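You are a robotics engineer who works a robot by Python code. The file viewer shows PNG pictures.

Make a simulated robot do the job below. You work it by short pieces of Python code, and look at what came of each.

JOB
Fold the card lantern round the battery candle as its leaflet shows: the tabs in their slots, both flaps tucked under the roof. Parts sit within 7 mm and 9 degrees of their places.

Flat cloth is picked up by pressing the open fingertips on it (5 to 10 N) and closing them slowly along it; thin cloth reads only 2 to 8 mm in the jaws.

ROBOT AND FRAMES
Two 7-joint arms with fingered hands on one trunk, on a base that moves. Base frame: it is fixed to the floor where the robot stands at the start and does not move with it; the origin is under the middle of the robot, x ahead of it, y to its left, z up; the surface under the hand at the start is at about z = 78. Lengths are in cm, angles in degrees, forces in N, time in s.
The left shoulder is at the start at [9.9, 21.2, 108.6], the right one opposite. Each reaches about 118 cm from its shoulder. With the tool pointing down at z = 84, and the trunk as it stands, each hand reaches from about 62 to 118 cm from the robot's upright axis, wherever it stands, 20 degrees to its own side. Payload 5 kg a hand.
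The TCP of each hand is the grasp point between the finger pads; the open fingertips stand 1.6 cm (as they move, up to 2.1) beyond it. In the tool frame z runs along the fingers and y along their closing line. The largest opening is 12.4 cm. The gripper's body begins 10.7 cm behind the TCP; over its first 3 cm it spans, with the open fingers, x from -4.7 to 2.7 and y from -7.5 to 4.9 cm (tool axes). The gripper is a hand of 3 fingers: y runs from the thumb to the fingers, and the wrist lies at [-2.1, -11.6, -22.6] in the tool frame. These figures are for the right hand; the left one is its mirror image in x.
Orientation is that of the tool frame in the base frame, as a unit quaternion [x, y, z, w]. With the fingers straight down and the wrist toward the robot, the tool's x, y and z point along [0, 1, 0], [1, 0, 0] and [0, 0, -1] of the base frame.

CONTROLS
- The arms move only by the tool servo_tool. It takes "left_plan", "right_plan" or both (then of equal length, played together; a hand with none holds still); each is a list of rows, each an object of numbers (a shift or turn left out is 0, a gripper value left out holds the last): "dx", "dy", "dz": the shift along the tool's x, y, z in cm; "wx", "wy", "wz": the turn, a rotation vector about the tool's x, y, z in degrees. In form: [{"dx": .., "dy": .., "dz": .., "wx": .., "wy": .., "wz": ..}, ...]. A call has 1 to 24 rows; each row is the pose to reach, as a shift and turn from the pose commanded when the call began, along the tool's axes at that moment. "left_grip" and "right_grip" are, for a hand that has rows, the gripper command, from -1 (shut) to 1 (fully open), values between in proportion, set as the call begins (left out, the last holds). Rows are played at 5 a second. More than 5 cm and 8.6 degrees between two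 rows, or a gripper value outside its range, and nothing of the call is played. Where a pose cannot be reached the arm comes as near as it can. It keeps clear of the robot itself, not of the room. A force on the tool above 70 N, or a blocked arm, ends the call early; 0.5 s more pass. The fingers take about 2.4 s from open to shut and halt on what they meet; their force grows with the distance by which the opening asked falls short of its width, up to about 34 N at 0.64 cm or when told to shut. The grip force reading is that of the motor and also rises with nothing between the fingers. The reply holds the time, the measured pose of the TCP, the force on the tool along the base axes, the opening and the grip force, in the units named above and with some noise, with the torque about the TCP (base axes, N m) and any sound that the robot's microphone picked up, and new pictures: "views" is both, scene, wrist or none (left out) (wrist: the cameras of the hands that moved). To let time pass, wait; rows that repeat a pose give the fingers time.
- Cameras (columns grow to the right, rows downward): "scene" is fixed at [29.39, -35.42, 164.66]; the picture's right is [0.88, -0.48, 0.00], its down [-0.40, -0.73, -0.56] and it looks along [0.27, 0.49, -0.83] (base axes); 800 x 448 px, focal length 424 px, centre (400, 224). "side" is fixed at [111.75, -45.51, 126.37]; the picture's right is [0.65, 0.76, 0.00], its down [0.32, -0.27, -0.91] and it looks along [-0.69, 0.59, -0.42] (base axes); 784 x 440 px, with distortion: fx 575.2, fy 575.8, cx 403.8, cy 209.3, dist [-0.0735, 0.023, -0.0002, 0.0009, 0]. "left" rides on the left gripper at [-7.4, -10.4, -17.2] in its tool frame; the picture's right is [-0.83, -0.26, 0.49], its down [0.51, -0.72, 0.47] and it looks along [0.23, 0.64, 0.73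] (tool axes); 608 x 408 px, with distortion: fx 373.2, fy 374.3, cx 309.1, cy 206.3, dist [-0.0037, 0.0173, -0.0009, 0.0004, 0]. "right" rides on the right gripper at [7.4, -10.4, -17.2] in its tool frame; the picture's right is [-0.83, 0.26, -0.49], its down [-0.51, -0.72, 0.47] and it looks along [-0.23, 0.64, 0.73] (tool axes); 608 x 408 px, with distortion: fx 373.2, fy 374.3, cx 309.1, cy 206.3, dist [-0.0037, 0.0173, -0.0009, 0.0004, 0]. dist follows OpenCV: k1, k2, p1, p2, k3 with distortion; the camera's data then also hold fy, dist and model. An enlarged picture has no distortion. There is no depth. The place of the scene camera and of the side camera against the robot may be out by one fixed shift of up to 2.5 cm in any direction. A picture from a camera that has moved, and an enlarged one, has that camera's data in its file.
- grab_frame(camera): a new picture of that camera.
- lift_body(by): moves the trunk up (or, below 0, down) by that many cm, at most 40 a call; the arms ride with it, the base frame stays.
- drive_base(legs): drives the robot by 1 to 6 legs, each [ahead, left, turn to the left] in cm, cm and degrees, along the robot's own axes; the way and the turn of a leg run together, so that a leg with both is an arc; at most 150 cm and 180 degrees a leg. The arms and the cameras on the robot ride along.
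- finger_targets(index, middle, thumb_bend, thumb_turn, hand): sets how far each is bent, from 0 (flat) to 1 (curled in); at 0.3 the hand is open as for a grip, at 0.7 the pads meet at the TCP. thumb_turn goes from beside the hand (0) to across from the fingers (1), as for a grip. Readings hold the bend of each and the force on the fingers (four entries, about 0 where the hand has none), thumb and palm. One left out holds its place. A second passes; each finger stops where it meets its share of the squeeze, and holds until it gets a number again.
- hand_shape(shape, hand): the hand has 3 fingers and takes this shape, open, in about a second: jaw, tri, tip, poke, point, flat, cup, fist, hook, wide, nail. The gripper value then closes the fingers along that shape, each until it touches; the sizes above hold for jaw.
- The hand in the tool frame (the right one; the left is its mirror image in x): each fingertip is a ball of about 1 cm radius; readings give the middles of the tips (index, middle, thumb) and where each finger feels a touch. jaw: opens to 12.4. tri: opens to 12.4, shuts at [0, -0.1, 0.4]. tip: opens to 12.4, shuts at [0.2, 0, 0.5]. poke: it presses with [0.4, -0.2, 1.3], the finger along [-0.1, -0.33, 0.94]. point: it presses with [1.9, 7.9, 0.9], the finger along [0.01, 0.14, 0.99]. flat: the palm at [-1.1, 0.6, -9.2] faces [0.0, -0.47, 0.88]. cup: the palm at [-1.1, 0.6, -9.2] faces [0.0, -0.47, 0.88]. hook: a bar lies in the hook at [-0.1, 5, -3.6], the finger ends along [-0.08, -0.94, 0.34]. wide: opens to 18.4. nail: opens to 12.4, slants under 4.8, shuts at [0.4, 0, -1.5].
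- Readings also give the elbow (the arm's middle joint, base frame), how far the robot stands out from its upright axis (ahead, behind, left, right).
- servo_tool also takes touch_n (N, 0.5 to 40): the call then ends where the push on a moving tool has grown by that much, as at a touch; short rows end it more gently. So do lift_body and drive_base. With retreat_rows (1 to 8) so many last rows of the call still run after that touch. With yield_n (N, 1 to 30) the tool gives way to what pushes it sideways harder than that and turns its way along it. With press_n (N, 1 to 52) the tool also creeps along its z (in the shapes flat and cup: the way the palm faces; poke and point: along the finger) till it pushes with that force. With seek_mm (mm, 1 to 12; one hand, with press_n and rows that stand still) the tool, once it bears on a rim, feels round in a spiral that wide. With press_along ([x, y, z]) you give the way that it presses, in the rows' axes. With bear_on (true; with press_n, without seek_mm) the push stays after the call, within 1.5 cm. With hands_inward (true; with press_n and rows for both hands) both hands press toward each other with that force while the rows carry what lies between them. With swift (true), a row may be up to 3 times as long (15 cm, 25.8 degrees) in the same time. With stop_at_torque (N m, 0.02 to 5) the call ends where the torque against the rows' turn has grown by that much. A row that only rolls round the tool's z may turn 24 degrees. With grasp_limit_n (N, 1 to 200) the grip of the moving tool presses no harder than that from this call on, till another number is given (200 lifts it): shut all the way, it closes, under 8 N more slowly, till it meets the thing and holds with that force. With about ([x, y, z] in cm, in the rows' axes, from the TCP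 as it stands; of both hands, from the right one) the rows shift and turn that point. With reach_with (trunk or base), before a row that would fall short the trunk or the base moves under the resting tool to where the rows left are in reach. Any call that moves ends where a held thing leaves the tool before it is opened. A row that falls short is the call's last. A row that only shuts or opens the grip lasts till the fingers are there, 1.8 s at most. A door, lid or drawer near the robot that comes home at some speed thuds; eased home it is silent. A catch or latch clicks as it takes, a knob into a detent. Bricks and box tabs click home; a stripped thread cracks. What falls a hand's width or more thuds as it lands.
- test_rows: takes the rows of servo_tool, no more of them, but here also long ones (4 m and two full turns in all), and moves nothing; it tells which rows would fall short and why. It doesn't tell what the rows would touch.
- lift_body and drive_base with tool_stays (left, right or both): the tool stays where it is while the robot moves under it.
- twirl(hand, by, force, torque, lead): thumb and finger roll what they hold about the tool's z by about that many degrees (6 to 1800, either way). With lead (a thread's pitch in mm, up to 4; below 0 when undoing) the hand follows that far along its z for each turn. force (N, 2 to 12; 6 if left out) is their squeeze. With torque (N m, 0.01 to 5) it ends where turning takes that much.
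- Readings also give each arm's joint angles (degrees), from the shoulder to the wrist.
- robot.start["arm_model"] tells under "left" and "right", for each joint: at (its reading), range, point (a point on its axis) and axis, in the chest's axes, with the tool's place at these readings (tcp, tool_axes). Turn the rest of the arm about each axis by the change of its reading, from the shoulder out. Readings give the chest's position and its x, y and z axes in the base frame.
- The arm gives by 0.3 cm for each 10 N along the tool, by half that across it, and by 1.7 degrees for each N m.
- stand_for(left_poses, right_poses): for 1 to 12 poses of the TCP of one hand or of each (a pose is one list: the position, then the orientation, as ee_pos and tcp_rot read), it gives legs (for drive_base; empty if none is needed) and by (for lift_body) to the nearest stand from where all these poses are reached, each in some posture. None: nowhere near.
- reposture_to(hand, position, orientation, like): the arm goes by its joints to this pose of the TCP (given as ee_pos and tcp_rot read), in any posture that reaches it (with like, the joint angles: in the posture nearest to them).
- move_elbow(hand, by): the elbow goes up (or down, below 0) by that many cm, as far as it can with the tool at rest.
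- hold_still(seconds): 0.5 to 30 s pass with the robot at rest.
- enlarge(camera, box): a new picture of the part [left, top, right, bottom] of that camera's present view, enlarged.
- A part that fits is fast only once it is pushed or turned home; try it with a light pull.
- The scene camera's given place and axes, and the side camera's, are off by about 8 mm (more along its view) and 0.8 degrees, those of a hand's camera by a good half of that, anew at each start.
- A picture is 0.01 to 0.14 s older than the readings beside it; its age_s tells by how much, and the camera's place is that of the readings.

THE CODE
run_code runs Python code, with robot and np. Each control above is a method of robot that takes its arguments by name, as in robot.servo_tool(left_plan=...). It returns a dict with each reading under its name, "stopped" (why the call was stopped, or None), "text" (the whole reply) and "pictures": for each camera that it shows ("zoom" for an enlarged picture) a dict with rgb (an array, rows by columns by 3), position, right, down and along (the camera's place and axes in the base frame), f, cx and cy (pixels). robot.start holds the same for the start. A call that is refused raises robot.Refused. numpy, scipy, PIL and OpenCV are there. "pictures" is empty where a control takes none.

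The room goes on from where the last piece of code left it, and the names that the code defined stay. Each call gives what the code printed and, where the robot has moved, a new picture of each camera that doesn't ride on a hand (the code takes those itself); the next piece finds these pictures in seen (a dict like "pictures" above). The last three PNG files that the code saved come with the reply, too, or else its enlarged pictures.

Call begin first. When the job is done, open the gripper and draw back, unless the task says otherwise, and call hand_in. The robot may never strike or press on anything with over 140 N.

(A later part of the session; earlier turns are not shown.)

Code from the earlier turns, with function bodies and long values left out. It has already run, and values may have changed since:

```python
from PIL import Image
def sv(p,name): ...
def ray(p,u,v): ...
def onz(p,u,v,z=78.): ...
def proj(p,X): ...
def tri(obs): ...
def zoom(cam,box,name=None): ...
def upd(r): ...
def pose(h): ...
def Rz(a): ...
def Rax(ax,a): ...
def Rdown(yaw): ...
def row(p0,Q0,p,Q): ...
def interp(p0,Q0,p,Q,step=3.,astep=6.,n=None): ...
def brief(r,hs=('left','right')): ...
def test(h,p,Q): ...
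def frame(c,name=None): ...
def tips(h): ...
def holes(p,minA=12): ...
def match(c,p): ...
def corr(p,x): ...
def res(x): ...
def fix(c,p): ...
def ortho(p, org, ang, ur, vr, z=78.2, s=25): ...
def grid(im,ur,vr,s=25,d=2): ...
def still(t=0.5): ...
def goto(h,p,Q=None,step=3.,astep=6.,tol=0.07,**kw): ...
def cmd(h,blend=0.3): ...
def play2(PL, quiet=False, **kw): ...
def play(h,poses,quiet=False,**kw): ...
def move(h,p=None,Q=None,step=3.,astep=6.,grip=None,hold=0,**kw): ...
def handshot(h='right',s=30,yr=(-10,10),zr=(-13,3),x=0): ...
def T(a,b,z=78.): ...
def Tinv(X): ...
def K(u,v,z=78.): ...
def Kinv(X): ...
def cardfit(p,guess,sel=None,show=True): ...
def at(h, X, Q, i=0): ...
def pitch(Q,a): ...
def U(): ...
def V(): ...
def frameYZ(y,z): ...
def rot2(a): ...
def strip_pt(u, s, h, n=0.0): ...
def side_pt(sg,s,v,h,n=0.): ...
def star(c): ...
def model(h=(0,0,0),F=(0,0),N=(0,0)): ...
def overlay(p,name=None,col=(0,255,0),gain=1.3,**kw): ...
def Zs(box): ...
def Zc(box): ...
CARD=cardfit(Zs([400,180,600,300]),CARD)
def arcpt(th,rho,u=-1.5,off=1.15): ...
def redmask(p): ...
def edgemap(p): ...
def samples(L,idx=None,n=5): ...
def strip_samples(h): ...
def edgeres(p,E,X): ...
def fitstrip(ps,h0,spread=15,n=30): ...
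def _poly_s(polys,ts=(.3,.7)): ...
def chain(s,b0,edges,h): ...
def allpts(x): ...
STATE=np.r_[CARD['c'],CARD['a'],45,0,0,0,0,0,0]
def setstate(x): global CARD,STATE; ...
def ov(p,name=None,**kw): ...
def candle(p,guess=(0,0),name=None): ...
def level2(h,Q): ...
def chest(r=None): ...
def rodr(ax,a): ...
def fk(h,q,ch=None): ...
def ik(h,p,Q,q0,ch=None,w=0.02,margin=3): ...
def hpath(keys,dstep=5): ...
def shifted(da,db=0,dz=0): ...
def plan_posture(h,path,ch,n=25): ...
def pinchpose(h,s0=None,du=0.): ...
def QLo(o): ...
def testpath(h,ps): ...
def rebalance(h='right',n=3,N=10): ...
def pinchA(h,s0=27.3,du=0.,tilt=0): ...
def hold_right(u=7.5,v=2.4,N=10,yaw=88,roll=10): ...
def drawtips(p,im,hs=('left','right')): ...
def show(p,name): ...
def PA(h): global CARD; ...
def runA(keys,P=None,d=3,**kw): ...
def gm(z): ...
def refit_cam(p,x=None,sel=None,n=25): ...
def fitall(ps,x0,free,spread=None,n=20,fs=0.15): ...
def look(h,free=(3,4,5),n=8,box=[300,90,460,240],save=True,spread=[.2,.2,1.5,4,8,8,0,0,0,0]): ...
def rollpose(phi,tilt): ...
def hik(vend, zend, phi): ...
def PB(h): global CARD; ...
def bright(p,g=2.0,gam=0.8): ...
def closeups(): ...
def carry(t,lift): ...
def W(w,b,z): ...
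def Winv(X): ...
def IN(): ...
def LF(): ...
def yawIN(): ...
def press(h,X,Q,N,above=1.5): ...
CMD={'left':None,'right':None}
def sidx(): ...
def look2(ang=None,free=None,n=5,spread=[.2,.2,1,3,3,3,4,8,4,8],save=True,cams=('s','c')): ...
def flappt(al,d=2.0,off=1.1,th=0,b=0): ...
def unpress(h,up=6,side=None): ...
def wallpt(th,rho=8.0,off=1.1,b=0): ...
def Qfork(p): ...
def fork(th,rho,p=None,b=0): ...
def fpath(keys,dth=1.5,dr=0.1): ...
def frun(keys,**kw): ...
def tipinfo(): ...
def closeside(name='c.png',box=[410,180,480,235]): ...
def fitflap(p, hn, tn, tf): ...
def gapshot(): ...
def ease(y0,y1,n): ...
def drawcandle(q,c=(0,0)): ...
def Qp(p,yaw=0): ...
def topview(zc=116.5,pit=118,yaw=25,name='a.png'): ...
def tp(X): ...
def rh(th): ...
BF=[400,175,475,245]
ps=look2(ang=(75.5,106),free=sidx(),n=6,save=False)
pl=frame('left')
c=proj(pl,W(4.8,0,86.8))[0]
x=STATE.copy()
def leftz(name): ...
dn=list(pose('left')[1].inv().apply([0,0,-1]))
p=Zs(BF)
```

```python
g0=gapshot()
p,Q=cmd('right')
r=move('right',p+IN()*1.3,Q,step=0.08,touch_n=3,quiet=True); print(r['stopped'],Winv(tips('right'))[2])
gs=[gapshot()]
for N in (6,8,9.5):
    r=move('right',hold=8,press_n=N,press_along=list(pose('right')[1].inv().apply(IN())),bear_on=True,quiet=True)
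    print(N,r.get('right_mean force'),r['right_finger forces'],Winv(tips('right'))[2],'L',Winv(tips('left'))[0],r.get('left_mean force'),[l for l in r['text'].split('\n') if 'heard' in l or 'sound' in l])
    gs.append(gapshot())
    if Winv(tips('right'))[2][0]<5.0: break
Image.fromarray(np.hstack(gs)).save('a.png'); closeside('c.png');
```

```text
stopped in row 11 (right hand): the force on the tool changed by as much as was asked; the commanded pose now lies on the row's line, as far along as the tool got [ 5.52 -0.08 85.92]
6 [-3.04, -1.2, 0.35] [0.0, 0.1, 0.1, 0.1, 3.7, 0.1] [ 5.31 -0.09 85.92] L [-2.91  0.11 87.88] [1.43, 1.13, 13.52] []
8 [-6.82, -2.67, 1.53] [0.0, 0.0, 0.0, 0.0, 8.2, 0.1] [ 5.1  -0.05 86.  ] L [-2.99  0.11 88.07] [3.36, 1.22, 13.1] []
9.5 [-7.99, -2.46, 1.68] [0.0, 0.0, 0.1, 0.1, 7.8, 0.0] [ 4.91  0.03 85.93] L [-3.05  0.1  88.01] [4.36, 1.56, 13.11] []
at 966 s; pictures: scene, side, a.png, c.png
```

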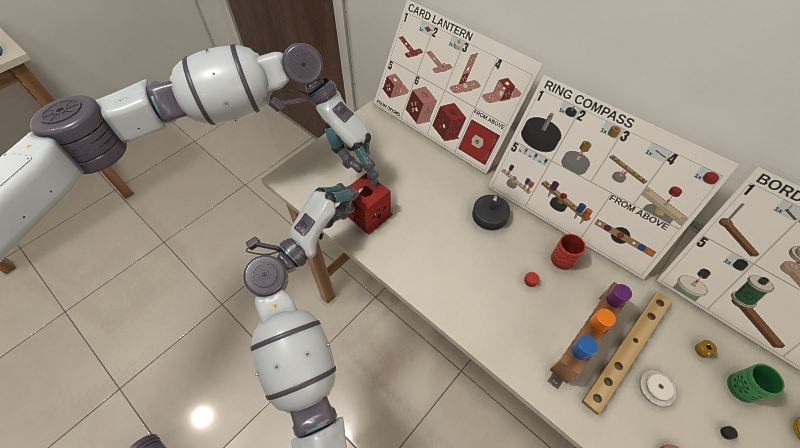

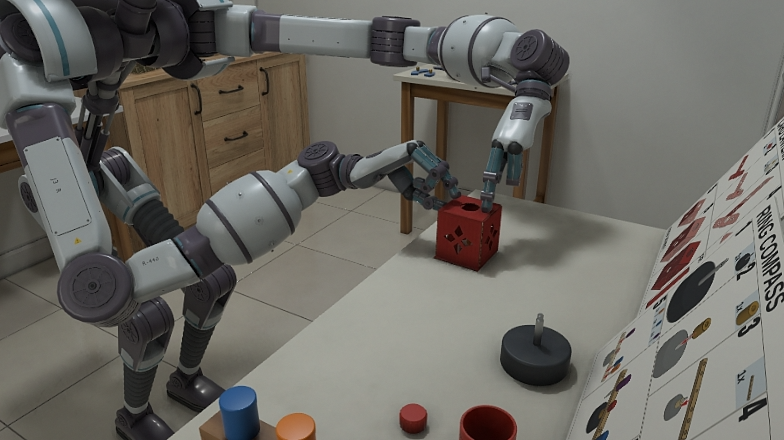

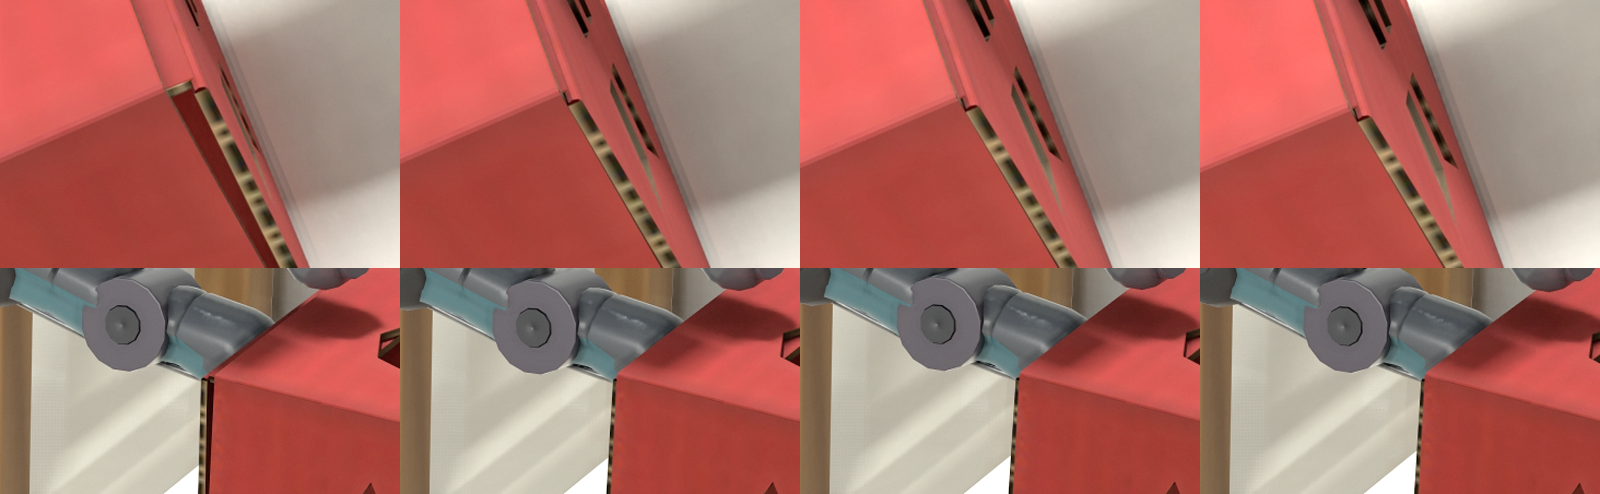

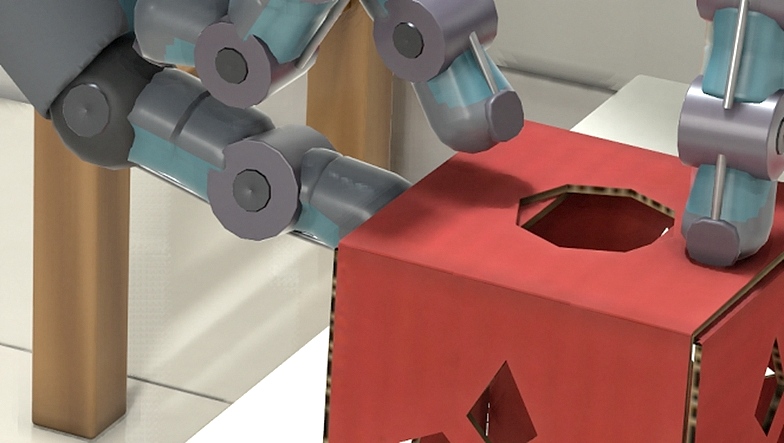

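```python
p,Q=pose('right'); CMD['right']=None
move('right',p-IN()*1.3,Q,step=0.05,quiet=True); still(0.5)
g1=gapshot()
p,Q=pose('right'); move('right',p-IN()*9+[0,0,3],Q,step=1.5,quiet=True)
unpress('left',up=10)
pl0,Ql0=pose('left')
move('left',T(-10,52,106),Ql0,step=3)
x=STATE.copy(); x[8]=91.5; x[9]=91; setstate(x)
ps=look2(free=(0,1,2),n=4,save=False); show(ps[1],'b.png')
pa=Zs([425,188,510,275]); Image.fromarray(bright(pa,1.7)).save('a.png')
q=Zs([438,222,482,256]); q['rgb']=bright(q,2.5); Image.fromarray(drawcandle(q,(0.3,0))).save('c.png')
```

```text
t=981.4 stopped=None
 l pos [ 31.5   69.75 106.25] F [ 0.2 -0.3 -0.5] T [ 0.   -0.03  0.01] w 11.91 g 0.1 ff [0.1, 0.1, 0.0, 0.0, 0.0, 0.0]
fit T [-6.23  2.83] ang 18.4 strip [90. 90. 90.] far [91.5 91. ] near [91.5 91. ] cost 5.46
at 981 s; pictures: scene, side, b.png, a.png, c.png
```

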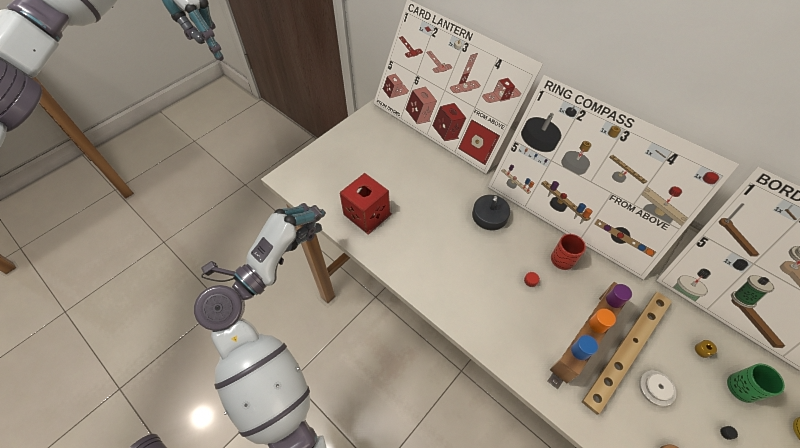

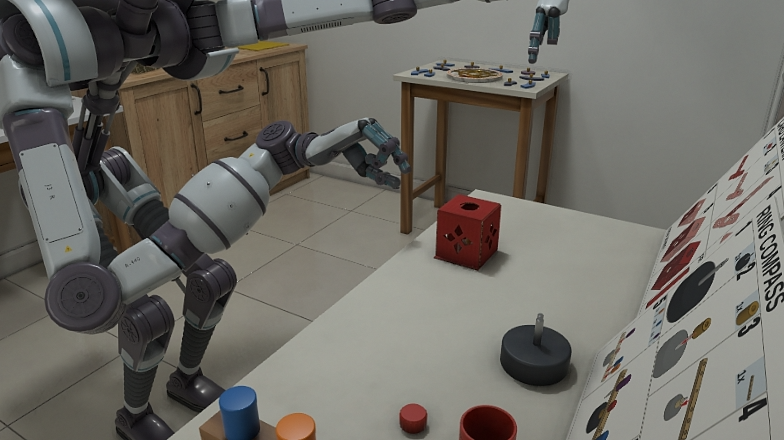

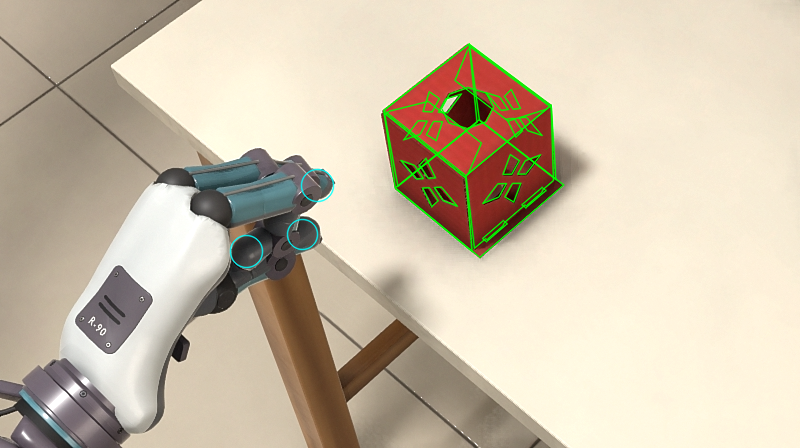

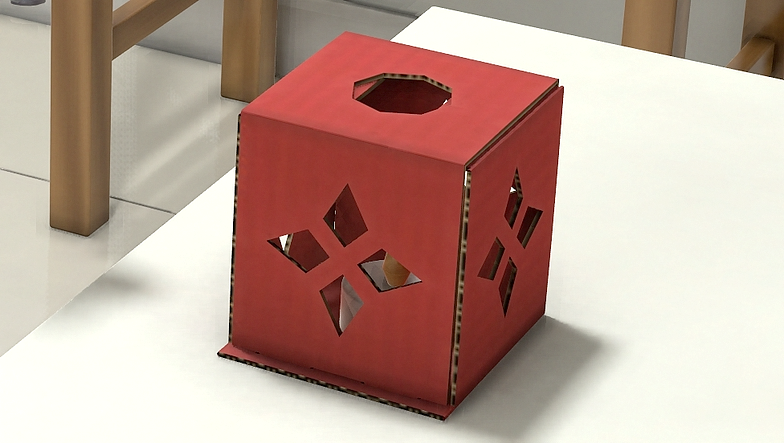

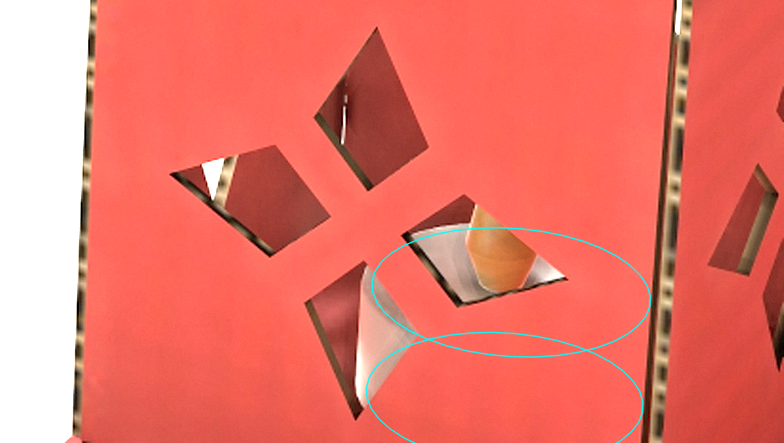

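```python
p,Q=pose('right')
move('right',T(-20,0,101),Q,step=2,quiet=True)
upd(robot.hand_shape(shape='tri',hand='right')); CMD['right']=None
move('right',T(-14,0,103),Rdown(20),step=2,astep=6,quiet=True)
pr,pz=topview()
c=proj(pr,K(0,0,86))[0]
pz=zoom('right',[int(c[0]-135),int(c[1]-92),int(c[0]+135),int(c[1]+92)])
Image.fromarray(bright(pz,1.6)).save('a.png'); print(Kinv(pz['position']))
im=ortho(pz,CARD['c'],CARD['a'],(-5.5,5.5),(-5.5,5.5),z=87.2,s=70); Image.fromarray(bright({'rgb':im},1.6)).save('b.png')
```

```text
t=990.6 stopped=None
 r pos [56.89 20.07 96.53] F [ 0.02 -0.02 -0.23] T [0.   0.01 0.01] w 12.16 g 0.0 ff [0.0, 0.0, 0.1, 0.0, 0.0, 0.0]
[183.09 236.1 ]
[  0.05  -0.13 116.57]
at 991 s; pictures: scene, side, a.png, b.png
```

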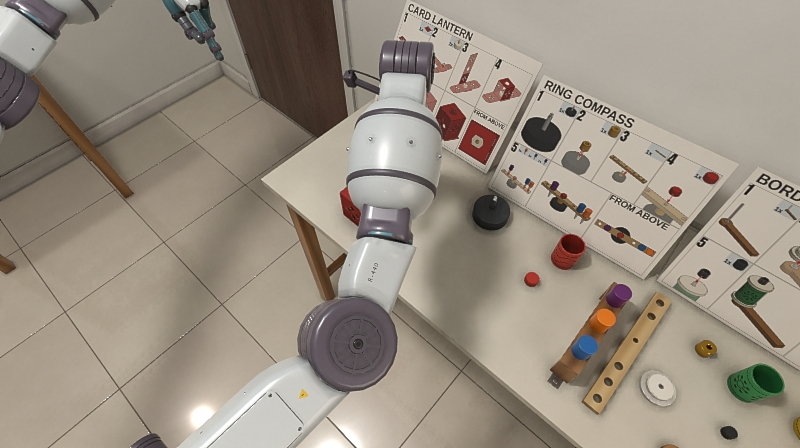

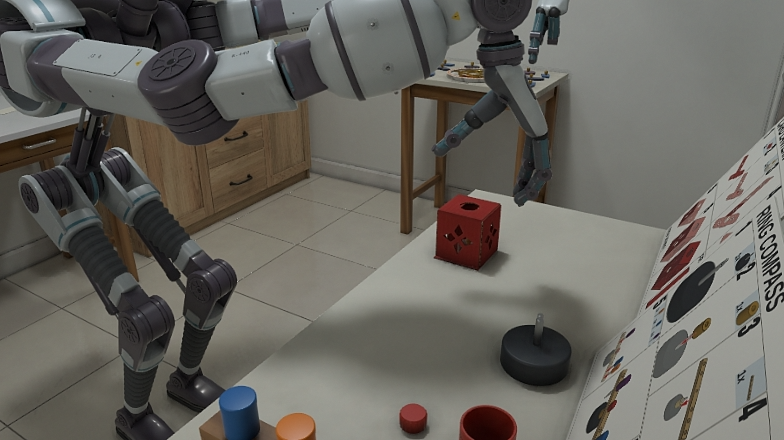

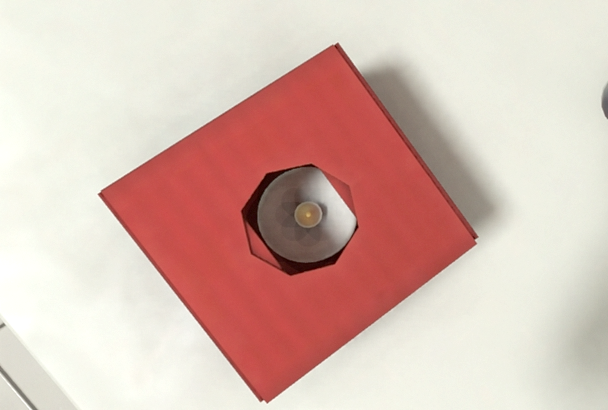

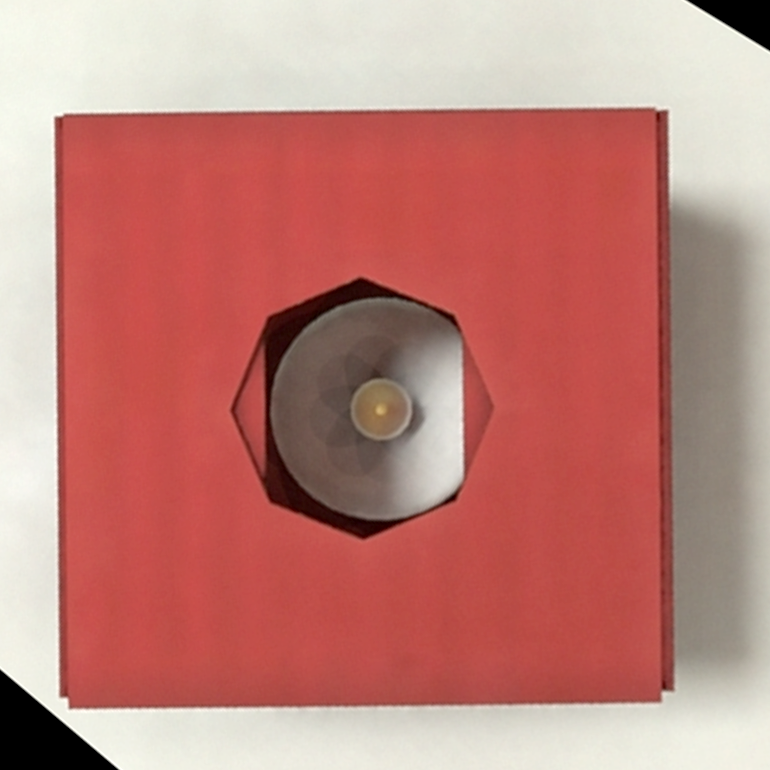

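```python
p,Q=cmd('right')
move('right',p+[0,0,4],Q,step=2,quiet=True)
C=K(0,0,86.5); a0=CARD['a']+90
move('right',C+[0,0,11],Rdown(60),step=2,astep=5,quiet=True)
r=move('right',C+[0,0,9],Rdown(a0),step=2,astep=5,hold=2); print(r['right_joint angles'])
C2=T(-0.3,0.2,86.95); aF=12+90
print(testpath('right',[(C,Rdown(a0)),(C2,Rdown(aF))]))
r=move('right',C+[0,0,2.5],Rdown(a0),step=1.0,touch_n=2,hold=2,quiet=True); print(r['stopped'],Kinv(tips('right')).ravel())
r=move('right',C,Rdown(a0),step=0.5,touch_n=2,hold=3,quiet=True); print(r['stopped'],Kinv(tips('right')).ravel())
for g in (0.6,0.52):
    r=move('right',hold=4,grip=g,grasp_limit_n=5,quiet=True); print(g,r['right_gripper_width'],r['right_finger forces'],Kinv(tips('right')).ravel())
show(Zs([400,140,520,275]),'a.png')
```

```text
t=995.7 stopped=None
 r pos [50.93 24.72 95.41] F [-0.05 -0.45 -0.27] T [0.02 0.   0.03] w 12.16 g 0.1 ff [0.0, 0.1, 0.0, 0.0, 0.0, 0.0]
[112.1, 11.6, -50.2, 60.3, 86.4, -88.8, -46.3]
every row is in reach
None [-1.37  7.03 88.54  1.22  7.18 88.39  0.06 -7.14 88.78]
None [-1.47  7.12 86.23  1.12  7.27 86.08 -0.04 -7.04 86.47]
0.6 10.11 [0.0, 0.0, 0.0, 0.1, 0.1, 0.0] [-1.32  6.04 86.14  1.15  5.96 86.13 -0.12 -5.91 86.15]
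0.52 9.43 [0.0, 0.0, 0.0, 0.2, 0.1, 0.0] [-1.31  5.79 86.1   1.16  5.71 86.1  -0.04 -5.74 86.2 ]
at 1004 s; pictures: scene, side, a.png
```

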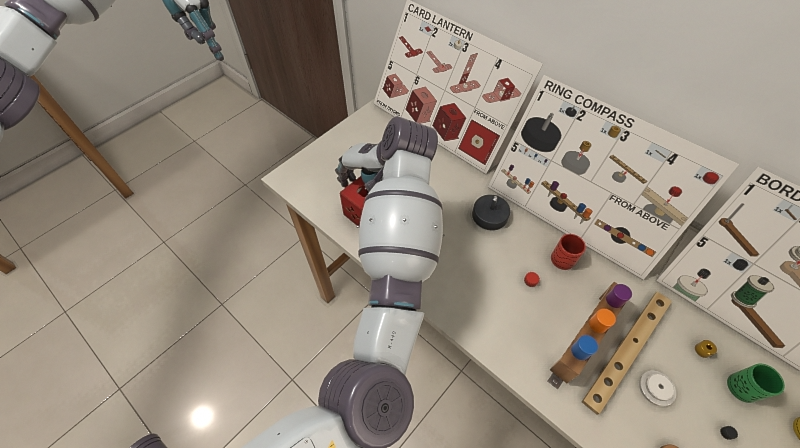

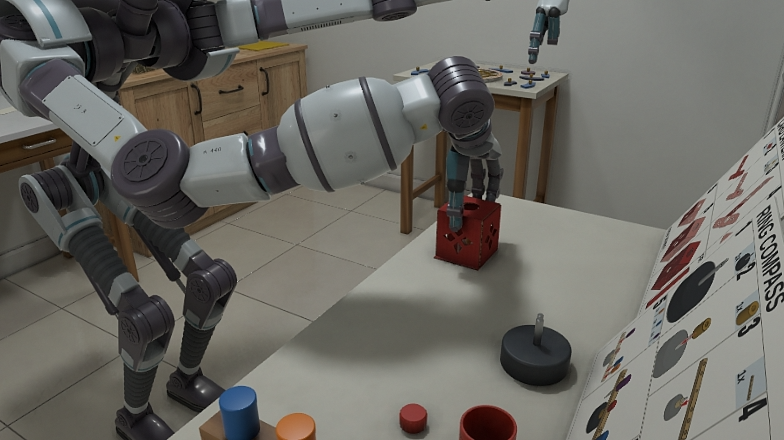

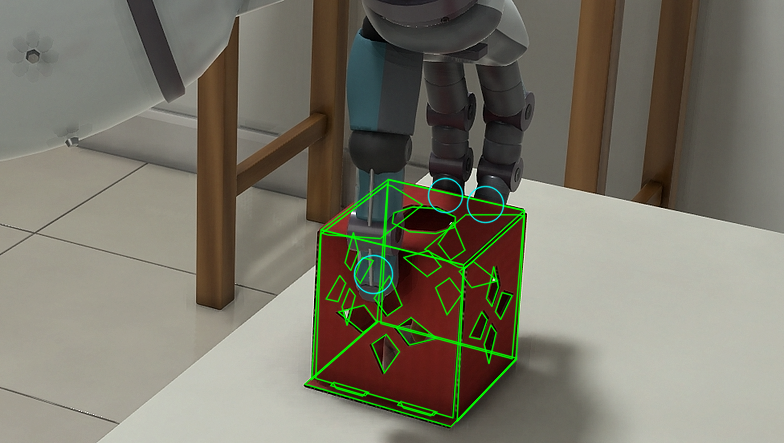

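```python
for g in (0.42,0.33,0.24):
    r=move('right',hold=4,grip=g,grasp_limit_n=5,quiet=True); print(g,r['right_gripper_width'],r['right_finger forces'],r.get('right_mean force'))
C1=C+[0,0,0.45]
r=move('right',C1,Rdown(a0),step=0.08,hold=2,quiet=True); print(r['right_finger forces'],r.get('right_mean force'))
ss=ease(0,1,23)
r=play('right',[(C1+(C2-C1)*s,Rdown(a0+(aF-a0)*s)) for s in ss]+[(C2,Rdown(aF))])
r=move('right',C2-[0,0,0.9],Rdown(aF),step=0.06,touch_n=1.5,quiet=True); print(r['stopped'],pose('right')[0])
for g in (0.36,0.5,0.8):
    r=move('right',hold=4,grip=g,quiet=True); print(g,r['right_gripper_width'],r['right_finger forces'])
p,Q=pose('right')
move('right',p+[0,0,12],Rdown(aF),step=1,quiet=True)
x=STATE.copy(); x[:2]=C2[:2]; x[2]=12; setstate(x)
ps=[Zs([400,170,540,290])]; setstate(fitall(ps,STATE,(0,1,2),n=6,spread=[.2,.2,1,3,3,3,4,8,4,8]))
pr,pz=topview()
c=proj(pr,K(0,0,86))[0]
pz=zoom('right',[int(c[0]-135),int(c[1]-92),int(c[0]+135),int(c[1]+92)]); print(Kinv(pz['position']))
imA=ortho(pz,CARD['c'],CARD['a'],(-5.5,5.5),(-5.5,5.5),z=87.2,s=70); Image.fromarray(bright({'rgb':imA},1.6)).save('b.png')
Image.fromarray(bright(Zs([440,188,535,285]),1.7)).save('a.png')
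```

```text
0.42 8.92 [0.1, 0.1, 0.0, 0.0, 0.0, 0.0] [0.01, -0.12, 0.38]
0.33 8.07 [0.1, 1.3, 0.1, 0.1, 1.4, 0.0] [0.09, -0.25, 0.0]
0.24 7.84 [1.2, 3.3, 0.1, 0.1, 4.6, 0.0] [-0.12, 0.03, -0.06]
[1.3, 3.3, 0.0, 0.0, 4.6, 0.0] [-0.26, 0.66, -0.6]
t=1014.9 stopped=None
 r pos [57.62 24.34 86.83] F [ 0.9 -0.6  0.1] T [0.   0.01 0.01] w 7.82 g 5.3 ff [1.2, 3.4, 0.0, 0.0, 4.9, 0.0]
  ! right_touch: [[1.22, 3.97, 0.52], [-1.25, 3.97, 0.54], [-0.03, -4.18, 0.38]]
stopped in row 10 (right hand): the force on the tool changed by as much as was asked; the commanded pose now lies on the row's line, as far along as the tool got [57.52 24.18 86.46]
0.36 8.37 [0.0, 0.0, 0.0, 0.0, 0.1, 0.0]
0.5 9.18 [0.0, 0.0, 0.0, 0.0, 0.1, 0.0]
0.8 11.07 [0.1, 0.0, 0.0, 0.0, 0.0, 0.0]
fit T [-0.19  0.19] ang 11.4 strip [90. 90. 90.] far [91.5 91. ] near [91.5 91. ] cost 2.55
t=1030.6 stopped=None
 r pos [62.87 18.95 96.36] F [-0.13  0.29 -0.1 ] T [-0.01  0.01  0.01] w 11.09 g 0.0 ff [0.1, 0.1, 0.0, 0.0, 0.0, 0.0]
[183.81 235.63]
[  0.21  -0.1  116.49]
at 1031 s; pictures: scene, side, b.png, a.png
```

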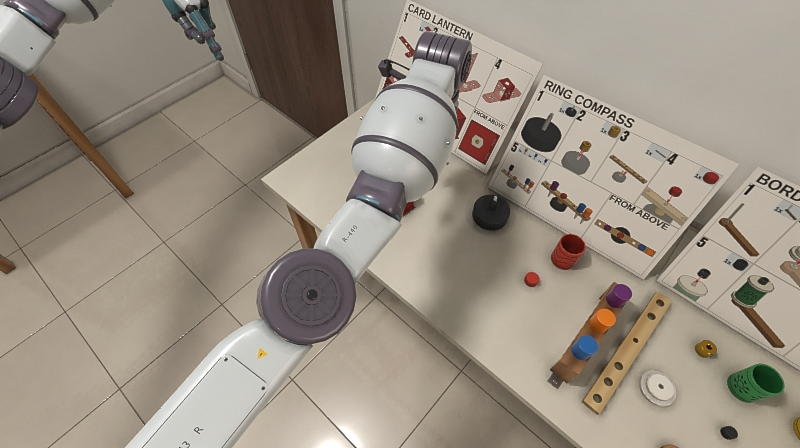

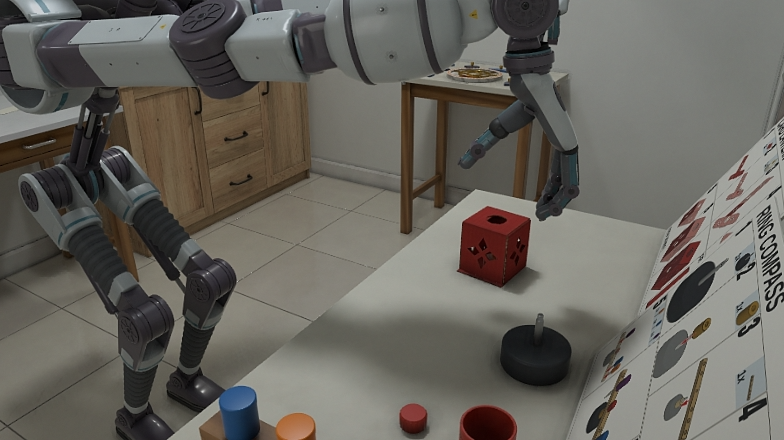

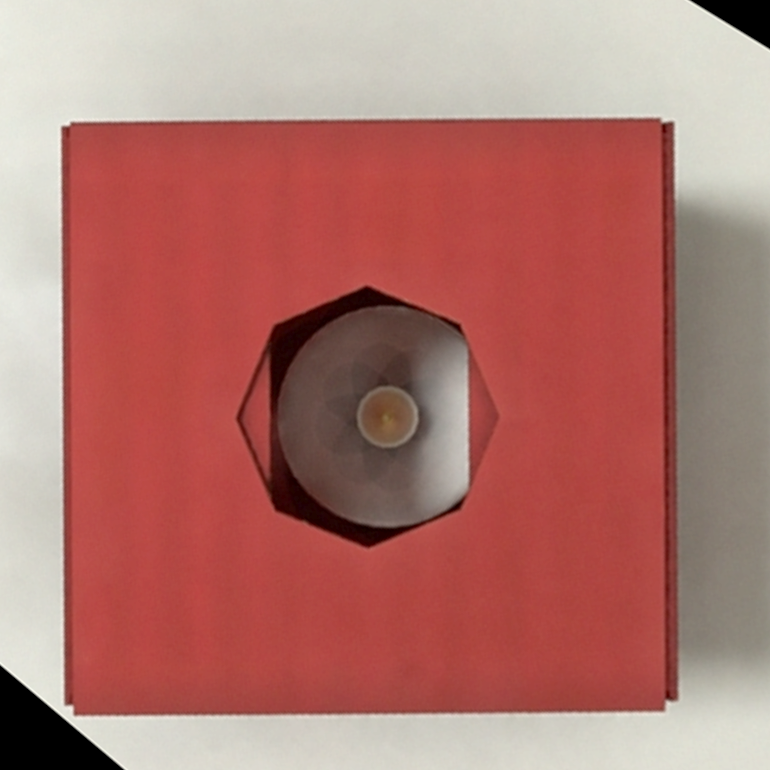

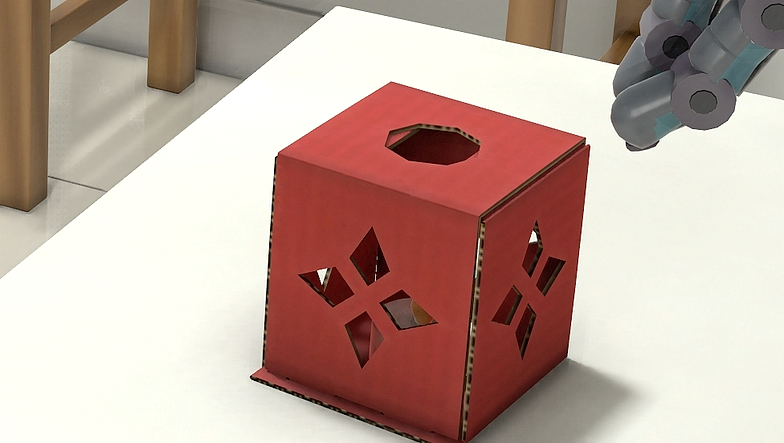

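```python
still(25)
pz=zoom('right',[int(c[0]-135),int(c[1]-92),int(c[0]+135),int(c[1]+92)])
imB=ortho(pz,CARD['c'],CARD['a'],(-5.5,5.5),(-5.5,5.5),z=87.2,s=70)
def edges(im):
    r=im[540:620].astype(float).mean(0); red=(r[:,0]-r[:,1])>25; i=np.where(red)[0]; return (i[-1]-i[0])/70
print('width across the two sides before/after',edges(imA),edges(imB))
p,Q=cmd('right')
move('right',p+[0,0,6],Q,step=2,quiet=True)
move('right',T(-24,-18,104),Rdown(20),step=2.5,astep=5,quiet=True)
upd(robot.hand_shape(shape='jaw',hand='right')); upd(robot.hand_shape(shape='jaw',hand='left')); CMD['right']=None; CMD['left']=None
move('right',hold=5,grip=1,grasp_limit_n=200,quiet=True)
move('left',T(-22,45,106),pose('left')[1],step=2.5,grip=1,quiet=True)
r=move('right',T(-28,-34,102),Rdown(20),step=2.5,hold=2)
print(r['left_gripper_width'],r['right_gripper_width'])
s0=robot.start['pictures']; n=frame('scene'); m=frame('side')
Image.fromarray(np.vstack([s0['scene']['rgb'],n['rgb']])).save('a.png')
Image.fromarray(bright(zoom('scene',[360,20,530,240]),1.2)).save('b.png')
Image.fromarray(bright(Zs([440,195,545,295]),1.7)).save('c.png')
```

```text
width across the two sides before/after 8.742857142857142 8.742857142857142
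!! short right [63.11 18.87 99.85] [ 62.86  18.95 102.41] [131.6, -5.8, -59.0, 9.9, 61.3, -92.5, -2.4]
t=1067.4 stopped=None
 r pos [ 42.73 -16.81 102.19] F [-0.22 -0.33  0.04] T [-0.03 -0.02 -0.02] w 12.38 g 0.0 ff [0.0, 0.1, 0.0, 0.1, 0.0, 0.1]
11.68 12.38
at 1068 s; pictures: scene, side, a.png, b.png, c.png
```

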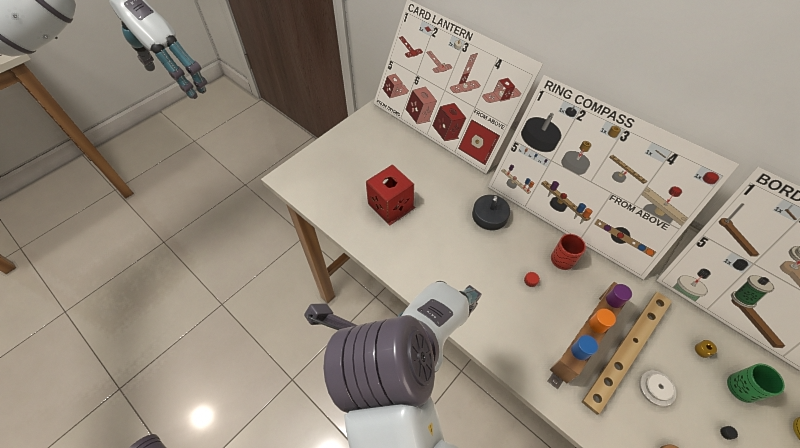

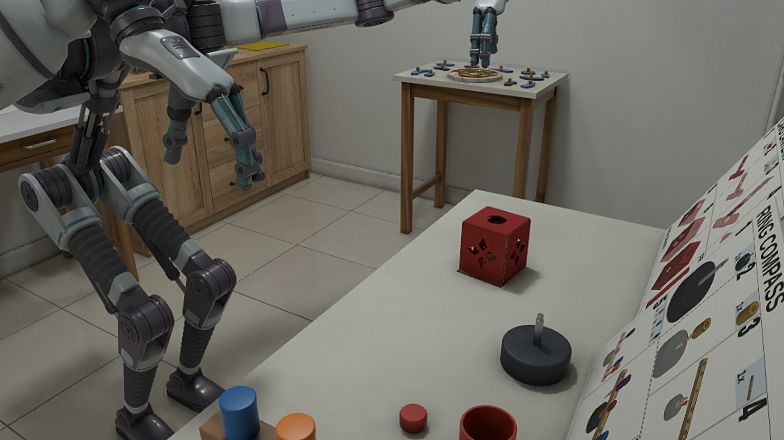

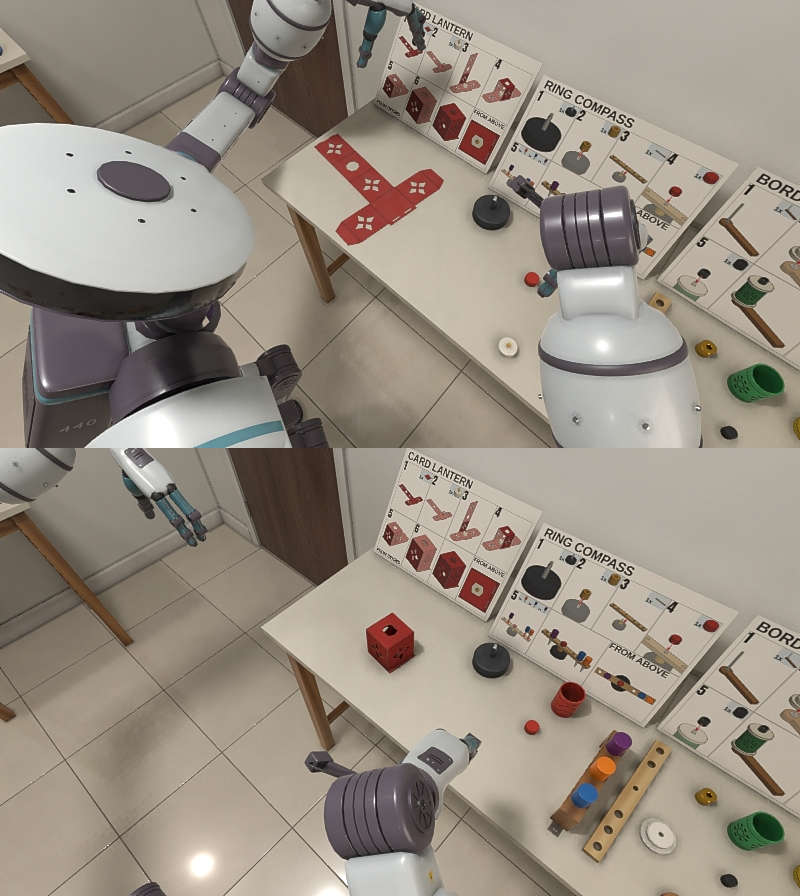

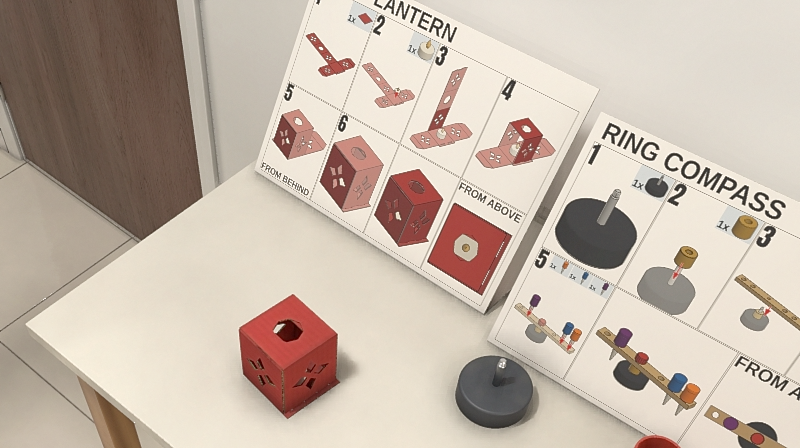

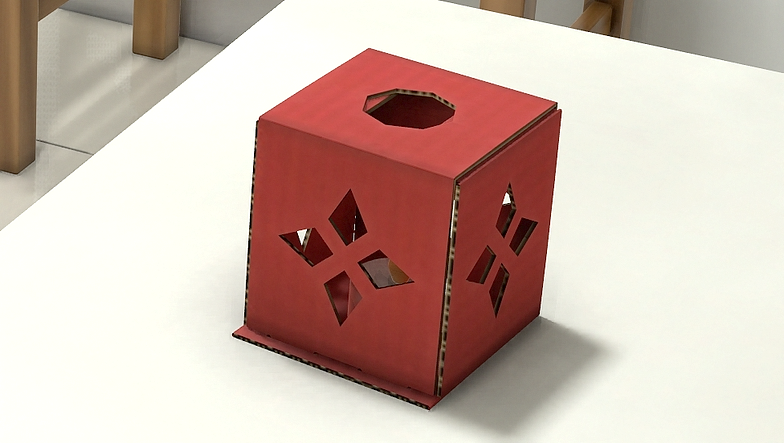

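Request:
hand_in()

```text
Handed in.
```

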